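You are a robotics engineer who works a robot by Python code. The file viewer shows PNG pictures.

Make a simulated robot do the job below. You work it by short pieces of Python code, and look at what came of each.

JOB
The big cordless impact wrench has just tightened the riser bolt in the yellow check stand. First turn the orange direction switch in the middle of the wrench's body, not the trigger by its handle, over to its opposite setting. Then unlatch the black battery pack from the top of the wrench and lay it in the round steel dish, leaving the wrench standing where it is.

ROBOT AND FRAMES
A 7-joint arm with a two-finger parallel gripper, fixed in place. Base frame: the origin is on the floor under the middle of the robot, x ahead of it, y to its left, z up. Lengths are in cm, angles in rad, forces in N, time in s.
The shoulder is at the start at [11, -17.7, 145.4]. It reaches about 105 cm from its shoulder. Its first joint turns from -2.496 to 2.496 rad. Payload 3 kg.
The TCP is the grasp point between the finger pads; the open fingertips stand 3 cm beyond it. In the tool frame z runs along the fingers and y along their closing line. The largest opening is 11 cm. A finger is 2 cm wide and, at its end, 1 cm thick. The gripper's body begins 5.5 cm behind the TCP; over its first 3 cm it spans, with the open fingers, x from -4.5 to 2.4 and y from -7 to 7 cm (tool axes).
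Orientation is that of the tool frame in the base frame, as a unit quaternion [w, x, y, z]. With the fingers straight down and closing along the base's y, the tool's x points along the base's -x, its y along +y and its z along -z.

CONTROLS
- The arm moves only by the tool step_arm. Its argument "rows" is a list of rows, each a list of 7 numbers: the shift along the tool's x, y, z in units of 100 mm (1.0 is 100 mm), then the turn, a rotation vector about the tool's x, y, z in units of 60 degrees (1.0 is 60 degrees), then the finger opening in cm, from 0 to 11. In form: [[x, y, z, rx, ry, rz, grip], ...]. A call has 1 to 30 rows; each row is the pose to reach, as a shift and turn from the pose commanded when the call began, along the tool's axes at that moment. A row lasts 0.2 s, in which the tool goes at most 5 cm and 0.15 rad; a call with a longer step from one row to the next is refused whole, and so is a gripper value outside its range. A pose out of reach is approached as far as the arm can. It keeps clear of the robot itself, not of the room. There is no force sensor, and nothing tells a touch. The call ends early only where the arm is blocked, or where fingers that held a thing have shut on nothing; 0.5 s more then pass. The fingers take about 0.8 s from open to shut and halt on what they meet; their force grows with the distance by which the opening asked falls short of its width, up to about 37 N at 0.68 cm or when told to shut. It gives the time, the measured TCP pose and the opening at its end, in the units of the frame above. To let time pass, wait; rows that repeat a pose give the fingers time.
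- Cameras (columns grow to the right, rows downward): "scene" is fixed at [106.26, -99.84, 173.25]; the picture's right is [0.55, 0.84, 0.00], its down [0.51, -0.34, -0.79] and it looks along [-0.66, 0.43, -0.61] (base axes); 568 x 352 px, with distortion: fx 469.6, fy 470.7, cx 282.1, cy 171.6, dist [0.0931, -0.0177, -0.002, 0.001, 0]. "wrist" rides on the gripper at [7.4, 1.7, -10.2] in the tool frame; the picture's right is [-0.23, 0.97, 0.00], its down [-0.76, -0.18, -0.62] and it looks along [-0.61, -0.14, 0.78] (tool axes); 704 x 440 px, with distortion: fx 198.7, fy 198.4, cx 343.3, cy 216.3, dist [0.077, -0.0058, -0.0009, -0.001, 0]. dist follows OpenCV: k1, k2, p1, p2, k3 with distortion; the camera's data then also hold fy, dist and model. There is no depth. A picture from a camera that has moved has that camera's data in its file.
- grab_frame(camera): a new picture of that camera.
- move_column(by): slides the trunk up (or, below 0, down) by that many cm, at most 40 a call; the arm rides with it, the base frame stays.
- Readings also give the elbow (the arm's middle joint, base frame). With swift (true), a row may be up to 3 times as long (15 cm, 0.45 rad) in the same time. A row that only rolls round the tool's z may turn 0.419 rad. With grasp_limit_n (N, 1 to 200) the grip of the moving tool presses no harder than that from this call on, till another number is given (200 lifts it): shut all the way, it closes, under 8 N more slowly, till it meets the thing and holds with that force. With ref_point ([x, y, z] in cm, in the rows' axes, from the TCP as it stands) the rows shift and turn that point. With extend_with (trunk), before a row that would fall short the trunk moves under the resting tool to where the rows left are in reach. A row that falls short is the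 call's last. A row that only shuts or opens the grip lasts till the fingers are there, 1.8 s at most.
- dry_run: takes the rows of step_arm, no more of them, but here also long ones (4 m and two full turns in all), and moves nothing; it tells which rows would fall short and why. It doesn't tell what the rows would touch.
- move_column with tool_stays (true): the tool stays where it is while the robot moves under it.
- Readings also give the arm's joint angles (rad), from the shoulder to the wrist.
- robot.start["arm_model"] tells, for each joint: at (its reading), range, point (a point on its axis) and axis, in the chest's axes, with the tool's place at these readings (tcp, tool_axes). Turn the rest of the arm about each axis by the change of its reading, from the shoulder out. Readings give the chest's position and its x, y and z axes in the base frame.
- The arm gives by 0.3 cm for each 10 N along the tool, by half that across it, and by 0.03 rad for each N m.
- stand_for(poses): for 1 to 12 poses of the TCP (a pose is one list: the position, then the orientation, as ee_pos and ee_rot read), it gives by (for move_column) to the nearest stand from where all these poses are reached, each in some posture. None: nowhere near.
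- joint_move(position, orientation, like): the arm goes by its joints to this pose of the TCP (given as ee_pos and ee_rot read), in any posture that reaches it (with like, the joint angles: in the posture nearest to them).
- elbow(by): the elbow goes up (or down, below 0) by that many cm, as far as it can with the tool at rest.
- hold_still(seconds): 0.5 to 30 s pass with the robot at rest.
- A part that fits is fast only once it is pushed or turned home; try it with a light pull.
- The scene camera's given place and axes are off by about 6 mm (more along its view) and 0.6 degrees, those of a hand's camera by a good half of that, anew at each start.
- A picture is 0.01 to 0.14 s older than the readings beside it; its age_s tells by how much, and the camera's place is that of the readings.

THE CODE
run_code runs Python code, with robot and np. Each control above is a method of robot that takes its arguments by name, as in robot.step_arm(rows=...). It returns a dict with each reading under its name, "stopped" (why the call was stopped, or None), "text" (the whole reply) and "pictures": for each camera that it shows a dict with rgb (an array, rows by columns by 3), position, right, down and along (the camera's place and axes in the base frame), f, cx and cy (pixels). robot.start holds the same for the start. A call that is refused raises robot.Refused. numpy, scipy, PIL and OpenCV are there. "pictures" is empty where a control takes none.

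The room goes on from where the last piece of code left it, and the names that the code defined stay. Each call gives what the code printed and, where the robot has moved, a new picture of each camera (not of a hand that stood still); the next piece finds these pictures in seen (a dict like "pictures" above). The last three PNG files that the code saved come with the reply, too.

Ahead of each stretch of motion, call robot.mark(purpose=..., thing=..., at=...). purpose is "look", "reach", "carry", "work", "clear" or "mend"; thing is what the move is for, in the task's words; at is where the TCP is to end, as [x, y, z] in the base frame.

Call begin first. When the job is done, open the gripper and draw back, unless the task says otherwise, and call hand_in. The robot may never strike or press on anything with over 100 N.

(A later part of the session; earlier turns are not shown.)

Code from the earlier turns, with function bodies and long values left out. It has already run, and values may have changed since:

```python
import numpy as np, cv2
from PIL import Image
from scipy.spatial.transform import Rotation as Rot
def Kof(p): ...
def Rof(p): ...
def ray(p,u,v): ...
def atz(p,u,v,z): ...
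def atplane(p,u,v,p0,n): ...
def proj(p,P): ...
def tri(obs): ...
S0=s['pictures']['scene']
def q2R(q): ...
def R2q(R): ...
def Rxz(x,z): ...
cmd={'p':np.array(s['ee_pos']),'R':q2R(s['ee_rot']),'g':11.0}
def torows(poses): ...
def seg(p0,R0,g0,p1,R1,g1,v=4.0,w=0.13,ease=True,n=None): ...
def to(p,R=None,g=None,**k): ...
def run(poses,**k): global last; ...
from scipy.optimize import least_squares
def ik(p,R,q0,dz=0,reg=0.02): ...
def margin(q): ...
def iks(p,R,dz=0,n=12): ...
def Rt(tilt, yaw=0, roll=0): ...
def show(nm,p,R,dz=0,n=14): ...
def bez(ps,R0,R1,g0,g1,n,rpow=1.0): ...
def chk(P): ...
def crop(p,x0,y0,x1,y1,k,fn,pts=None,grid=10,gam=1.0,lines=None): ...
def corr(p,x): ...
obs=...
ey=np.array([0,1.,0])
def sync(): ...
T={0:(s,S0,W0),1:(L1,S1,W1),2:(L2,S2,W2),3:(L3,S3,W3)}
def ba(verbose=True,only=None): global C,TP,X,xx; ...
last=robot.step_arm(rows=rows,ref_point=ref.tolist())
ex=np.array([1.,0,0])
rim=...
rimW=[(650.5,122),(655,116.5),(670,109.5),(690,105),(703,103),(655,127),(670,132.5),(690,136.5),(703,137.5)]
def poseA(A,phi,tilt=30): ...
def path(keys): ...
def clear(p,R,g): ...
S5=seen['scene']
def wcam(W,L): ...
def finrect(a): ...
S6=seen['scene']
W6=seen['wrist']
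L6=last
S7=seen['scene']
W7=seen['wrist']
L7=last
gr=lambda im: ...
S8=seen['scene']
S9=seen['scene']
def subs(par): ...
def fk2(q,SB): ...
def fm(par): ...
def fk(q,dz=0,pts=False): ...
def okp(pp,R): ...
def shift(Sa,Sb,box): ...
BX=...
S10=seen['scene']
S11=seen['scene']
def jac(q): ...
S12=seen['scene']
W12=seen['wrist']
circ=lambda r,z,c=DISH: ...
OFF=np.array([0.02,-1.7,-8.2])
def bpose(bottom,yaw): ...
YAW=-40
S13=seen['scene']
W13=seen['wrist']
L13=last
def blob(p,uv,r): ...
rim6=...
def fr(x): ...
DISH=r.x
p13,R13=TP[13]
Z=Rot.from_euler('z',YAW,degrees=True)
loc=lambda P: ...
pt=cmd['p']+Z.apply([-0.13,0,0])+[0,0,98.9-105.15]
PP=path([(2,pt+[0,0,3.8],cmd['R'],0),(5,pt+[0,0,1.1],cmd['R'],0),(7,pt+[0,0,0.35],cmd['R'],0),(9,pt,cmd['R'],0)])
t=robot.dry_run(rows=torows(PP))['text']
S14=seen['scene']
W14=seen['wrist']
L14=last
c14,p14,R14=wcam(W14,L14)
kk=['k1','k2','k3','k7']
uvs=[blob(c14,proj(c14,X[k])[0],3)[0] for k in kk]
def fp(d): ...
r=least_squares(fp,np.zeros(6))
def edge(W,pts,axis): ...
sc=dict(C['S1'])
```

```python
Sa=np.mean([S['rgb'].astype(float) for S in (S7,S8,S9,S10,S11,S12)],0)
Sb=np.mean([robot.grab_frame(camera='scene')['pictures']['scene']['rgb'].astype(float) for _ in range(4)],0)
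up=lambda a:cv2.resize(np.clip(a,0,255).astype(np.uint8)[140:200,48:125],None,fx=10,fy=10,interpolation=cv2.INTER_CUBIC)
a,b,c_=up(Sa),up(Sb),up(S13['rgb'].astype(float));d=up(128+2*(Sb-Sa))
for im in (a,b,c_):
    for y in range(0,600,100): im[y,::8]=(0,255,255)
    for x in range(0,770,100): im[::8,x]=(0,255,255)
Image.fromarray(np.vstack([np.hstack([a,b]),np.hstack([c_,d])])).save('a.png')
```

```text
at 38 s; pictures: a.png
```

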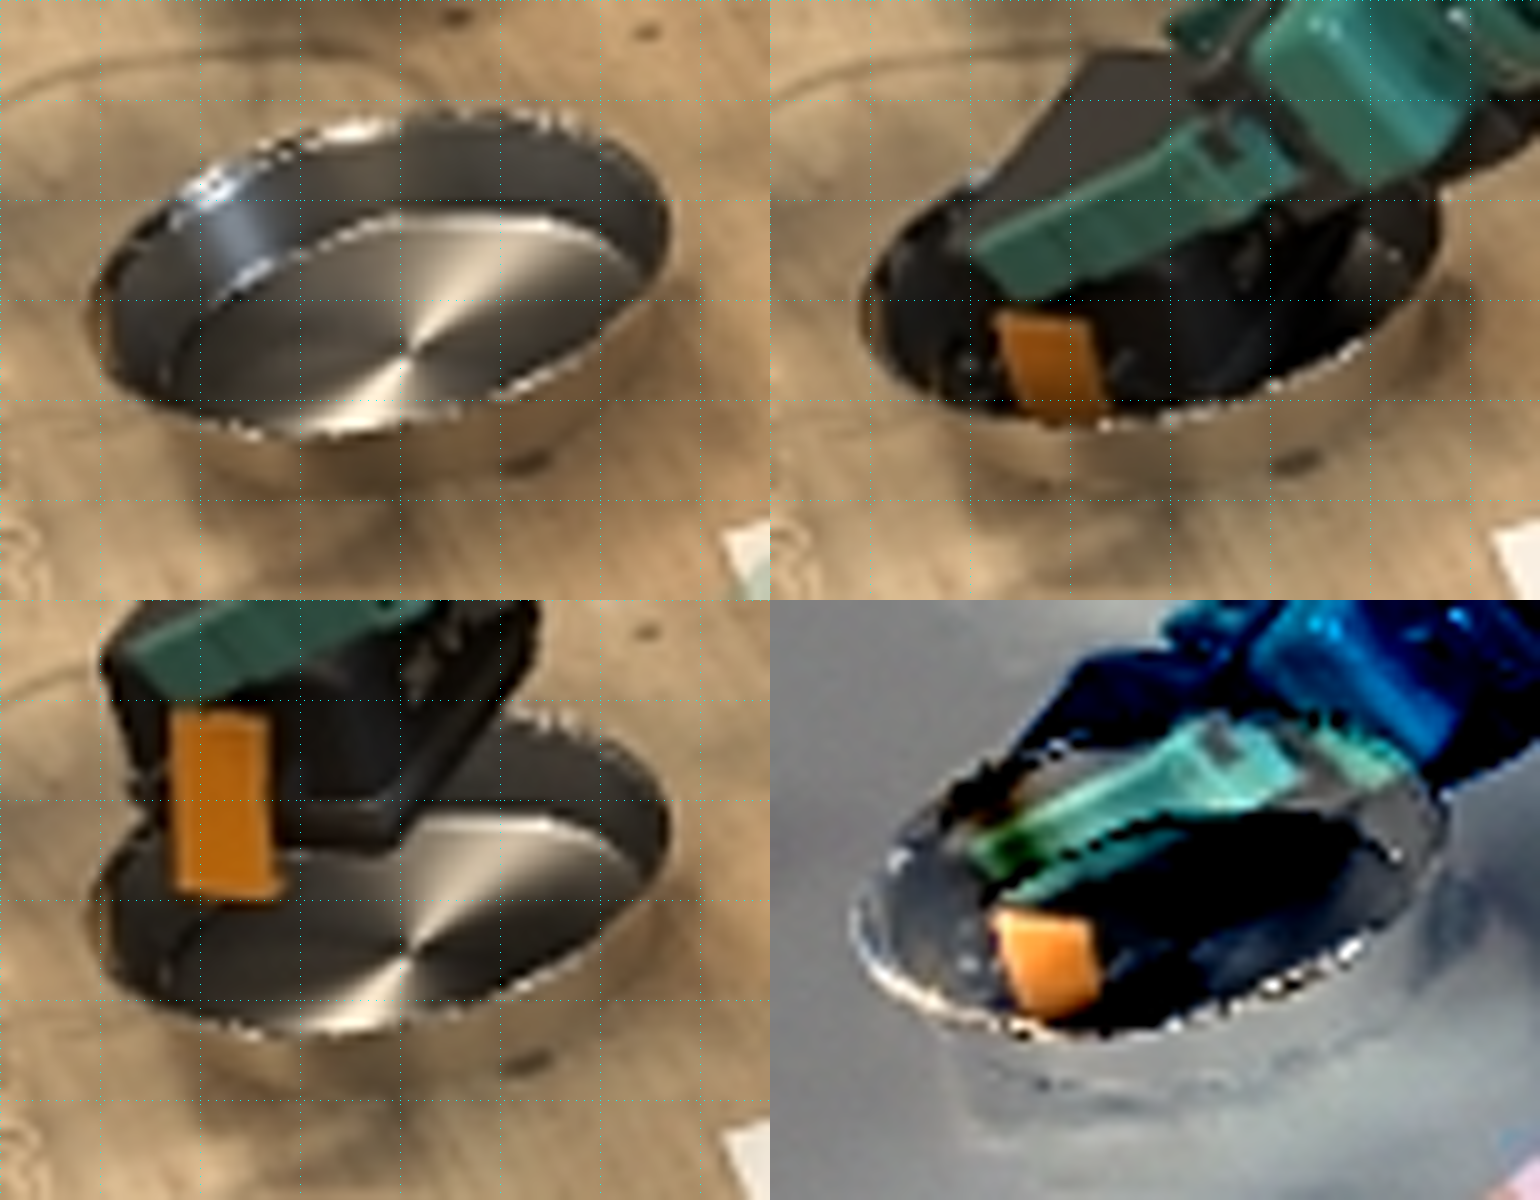

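```python
run(to(cmd['p']+[0,0,-0.4],n=2))
```

```text
time_s: 38.2
ee_pos: [-9.13, -85.45, 98.9]
ee_rot: [-0.447, -0.359, 0.786, -0.229]
gripper_width: 10.02
joint angles: [2.028, 0.173, -0.323, 0.353, -0.939, -0.318, -2.731]
elbow: [11.36, -49.75, 104.93]
joints allow a turn about the tool's z of: [5.585, -0.873]
trunk travel left (down, up): [-76.1, 12.9]
chest position: [0.2, -0.3, 137.07]
chest axes: [[1.0, 0.0002, -0.0006], [-0.0002, 1.0, 0.0033], [0.0006, -0.0033, 1.0]]
err [ 0.36 -0.08  0.35] [-0.39  0.01  0.39]
at 38 s; pictures: scene, wrist
```

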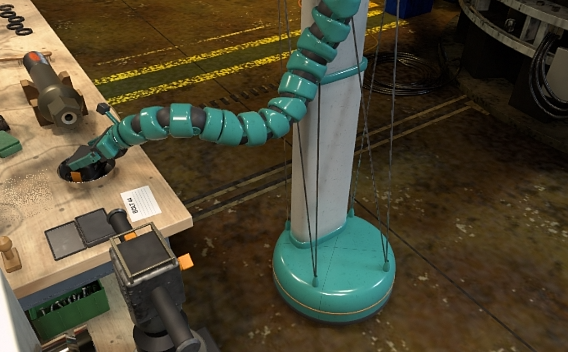

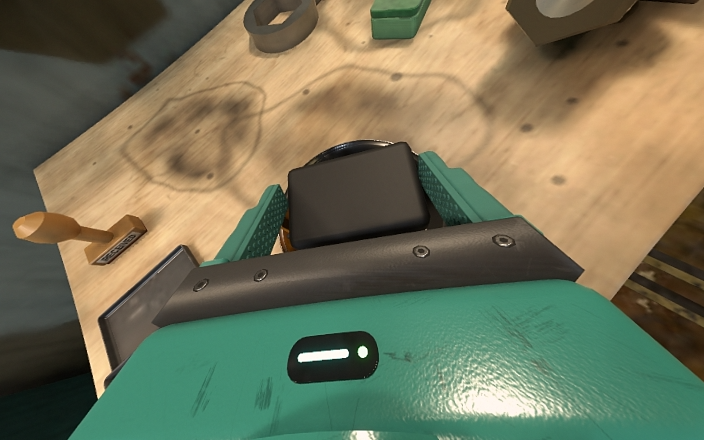

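```python
S15=seen['scene'];W15=seen['wrist']
p0=cmd['p'].copy();R0=cmd['R'];back=Z.apply([0,1,0])
cmd['g']=11.0
pe=p0+11*back+[0,0,6.5];Re=Rot.from_euler('z',YAW,degrees=True)*Rt(22)
PP=[(p0,R0,11.0)]+path([(2,p0+[0,0,2.4]+0.6*back,R0,11),(4,p0+[0,0,5]+4*back,R0,11),(8,pe,Re,11)])
t=robot.dry_run(rows=torows(PP))['text'];print(chk(PP),t)
if 'every row' in t:
    robot.mark(purpose='clear',thing='black battery pack',at=pe.tolist())
    run(PP)
```

```text
(np.float64(2.31), 0.056) every row is in reach
time_s: 41.3
ee_pos: [-2.3, -76.95, 104.99]
ee_rot: [-0.506, -0.351, 0.752, -0.237]
gripper_width: 11.0
joint angles: [1.709, 0.096, -0.365, 0.494, -1.131, -0.328, -2.897]
elbow: [21.01, -42.86, 104.36]
joints allow a turn about the tool's z of: [5.934, -1.047]
trunk travel left (down, up): [-76.1, 12.9]
chest position: [-0.05, -0.42, 136.98]
chest axes: [[1.0, 0.0, -0.0003], [0.0, 1.0, 0.0027], [0.0003, -0.0027, 1.0]]
err [ 0.12 -0.01 -0.06] [ 0.03 -0.12  0.09]
at 41 s; pictures: scene, wrist
```

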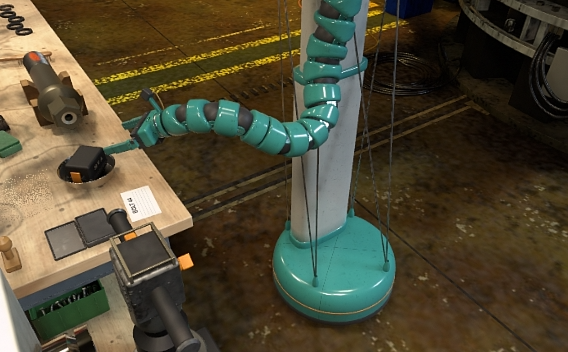

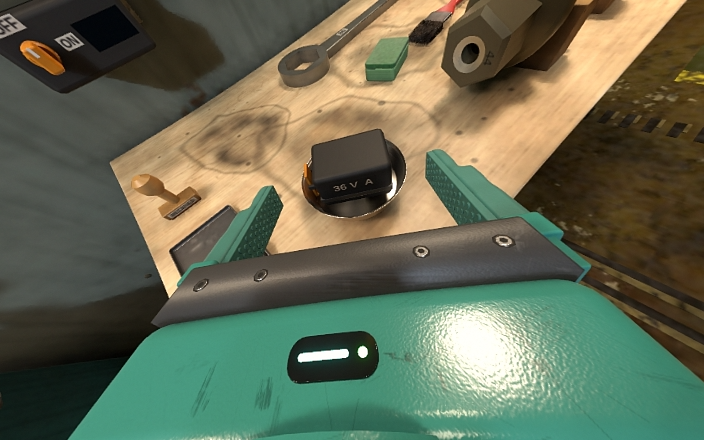

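```python
S16=seen['scene'];W16=seen['wrist'];L16=last
c16,p16,R16=wcam(W16,L16)
bc=np.array([-9.15,-85.36,99.0])+Z.apply(OFF)
cs=[bc+Z.apply([i*4.85,j*3.35,k]) for k in (1.2,6.85) for i,j in[(1,1),(1,-1),(-1,-1),(-1,1)]]
crop(c16,285,115,425,230,9,'a.png',gam=0.55,pts=circ(DISH[3],DISH[2],DISH)+cs)
sc['rgb']=S16['rgb'];crop(sc,45,125,130,200,12,'b.png',pts=circ(DISH[3],DISH[2],DISH)+cs,gam=0.55)
print({k:shift(S5,S16,BX[k]) for k in('handle cap','switch','far handle')},shift(S0,S16,(52,166,64,184)))
Image.fromarray(np.hstack([cv2.resize(S['rgb'][:,:230],None,fx=3,fy=3,interpolation=cv2.INTER_CUBIC) for S in (S0,S16)])).save('c.png')
```

```text
{'handle cap': [-0.11, 0.11, 1.0], 'switch': [0.21, 0.03, 0.95], 'far handle': [0.13, 0.07, 0.99]} [0.49, -0.4, 0.99]
at 41 s; pictures: a.png, b.png, c.png
```

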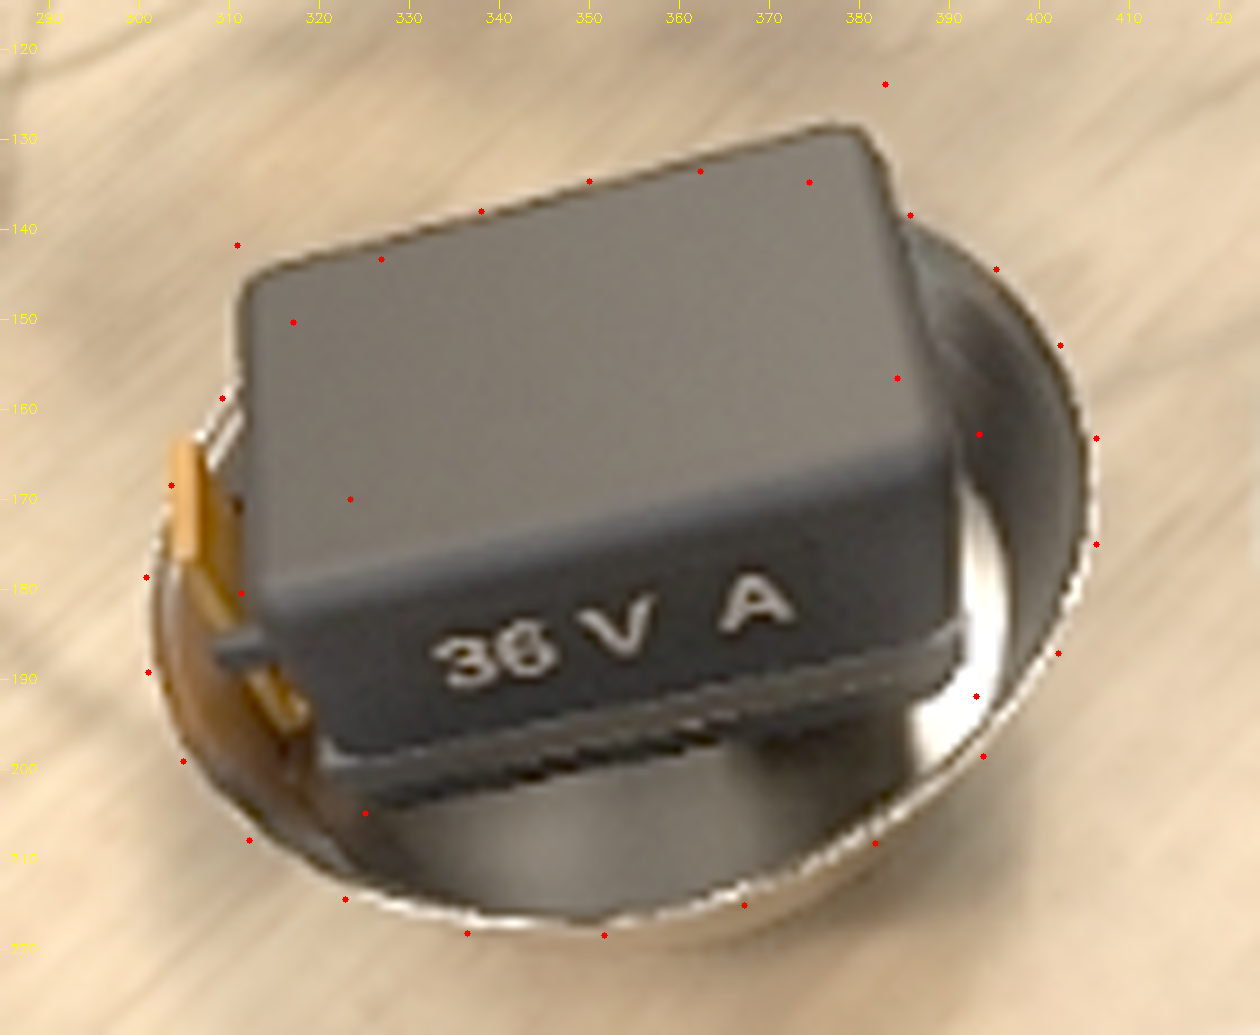

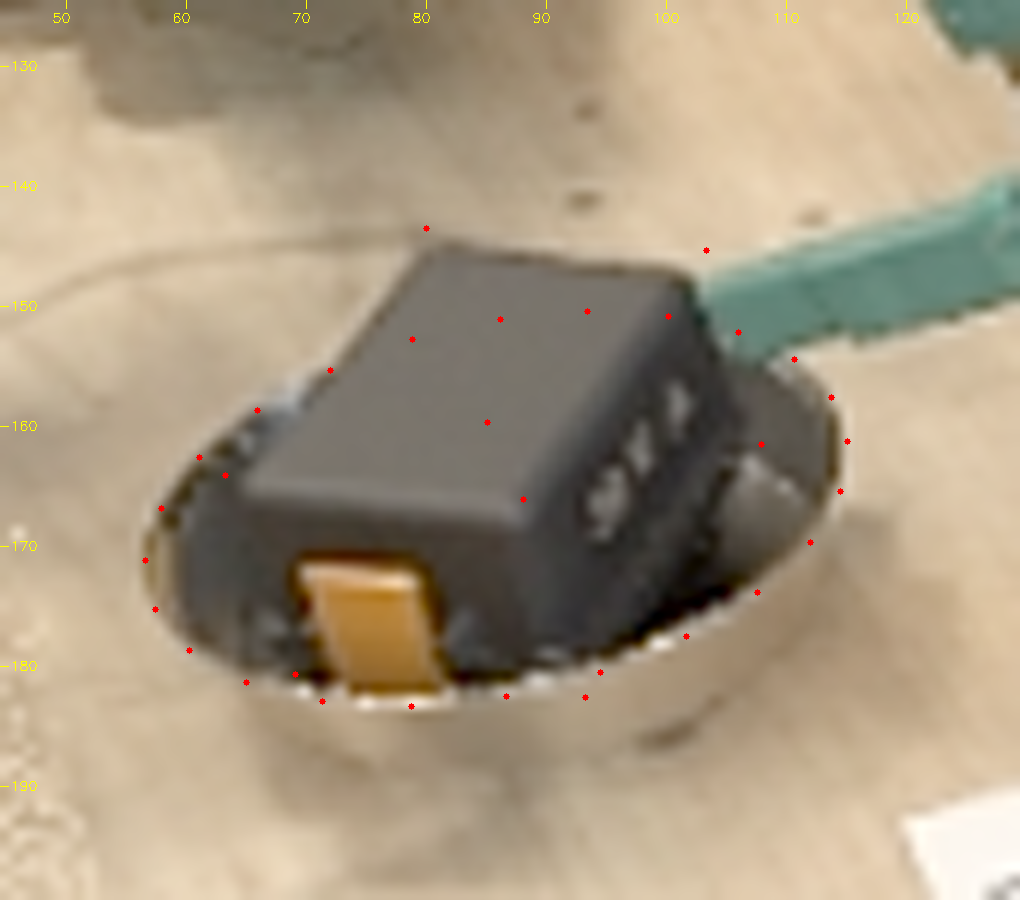

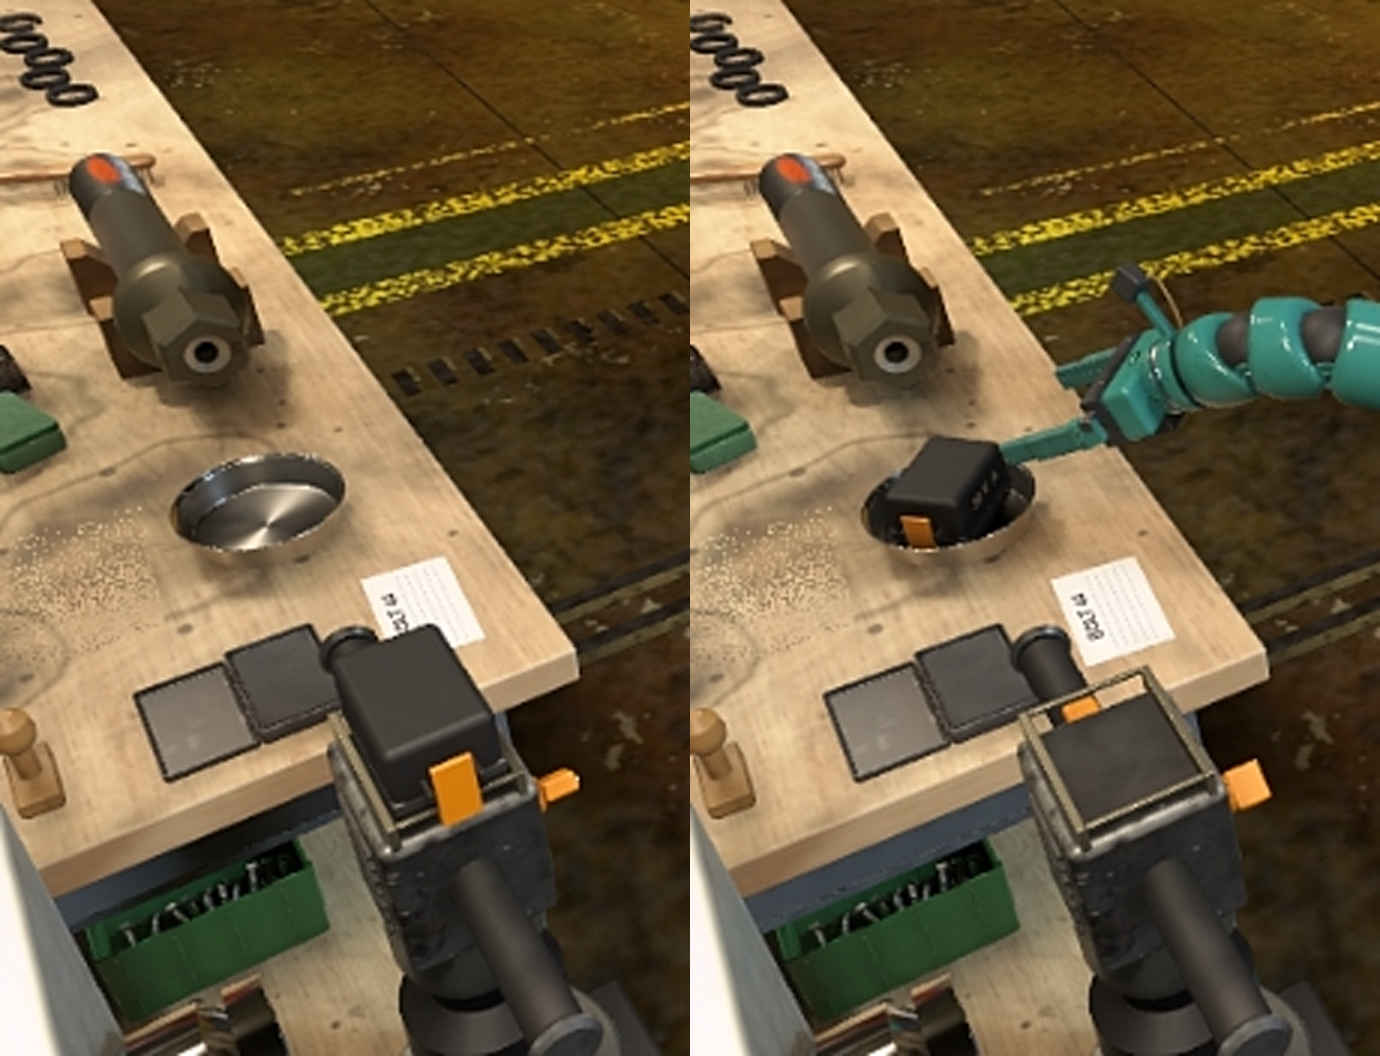

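Request:
hand_in()

```text
Handed in.
```

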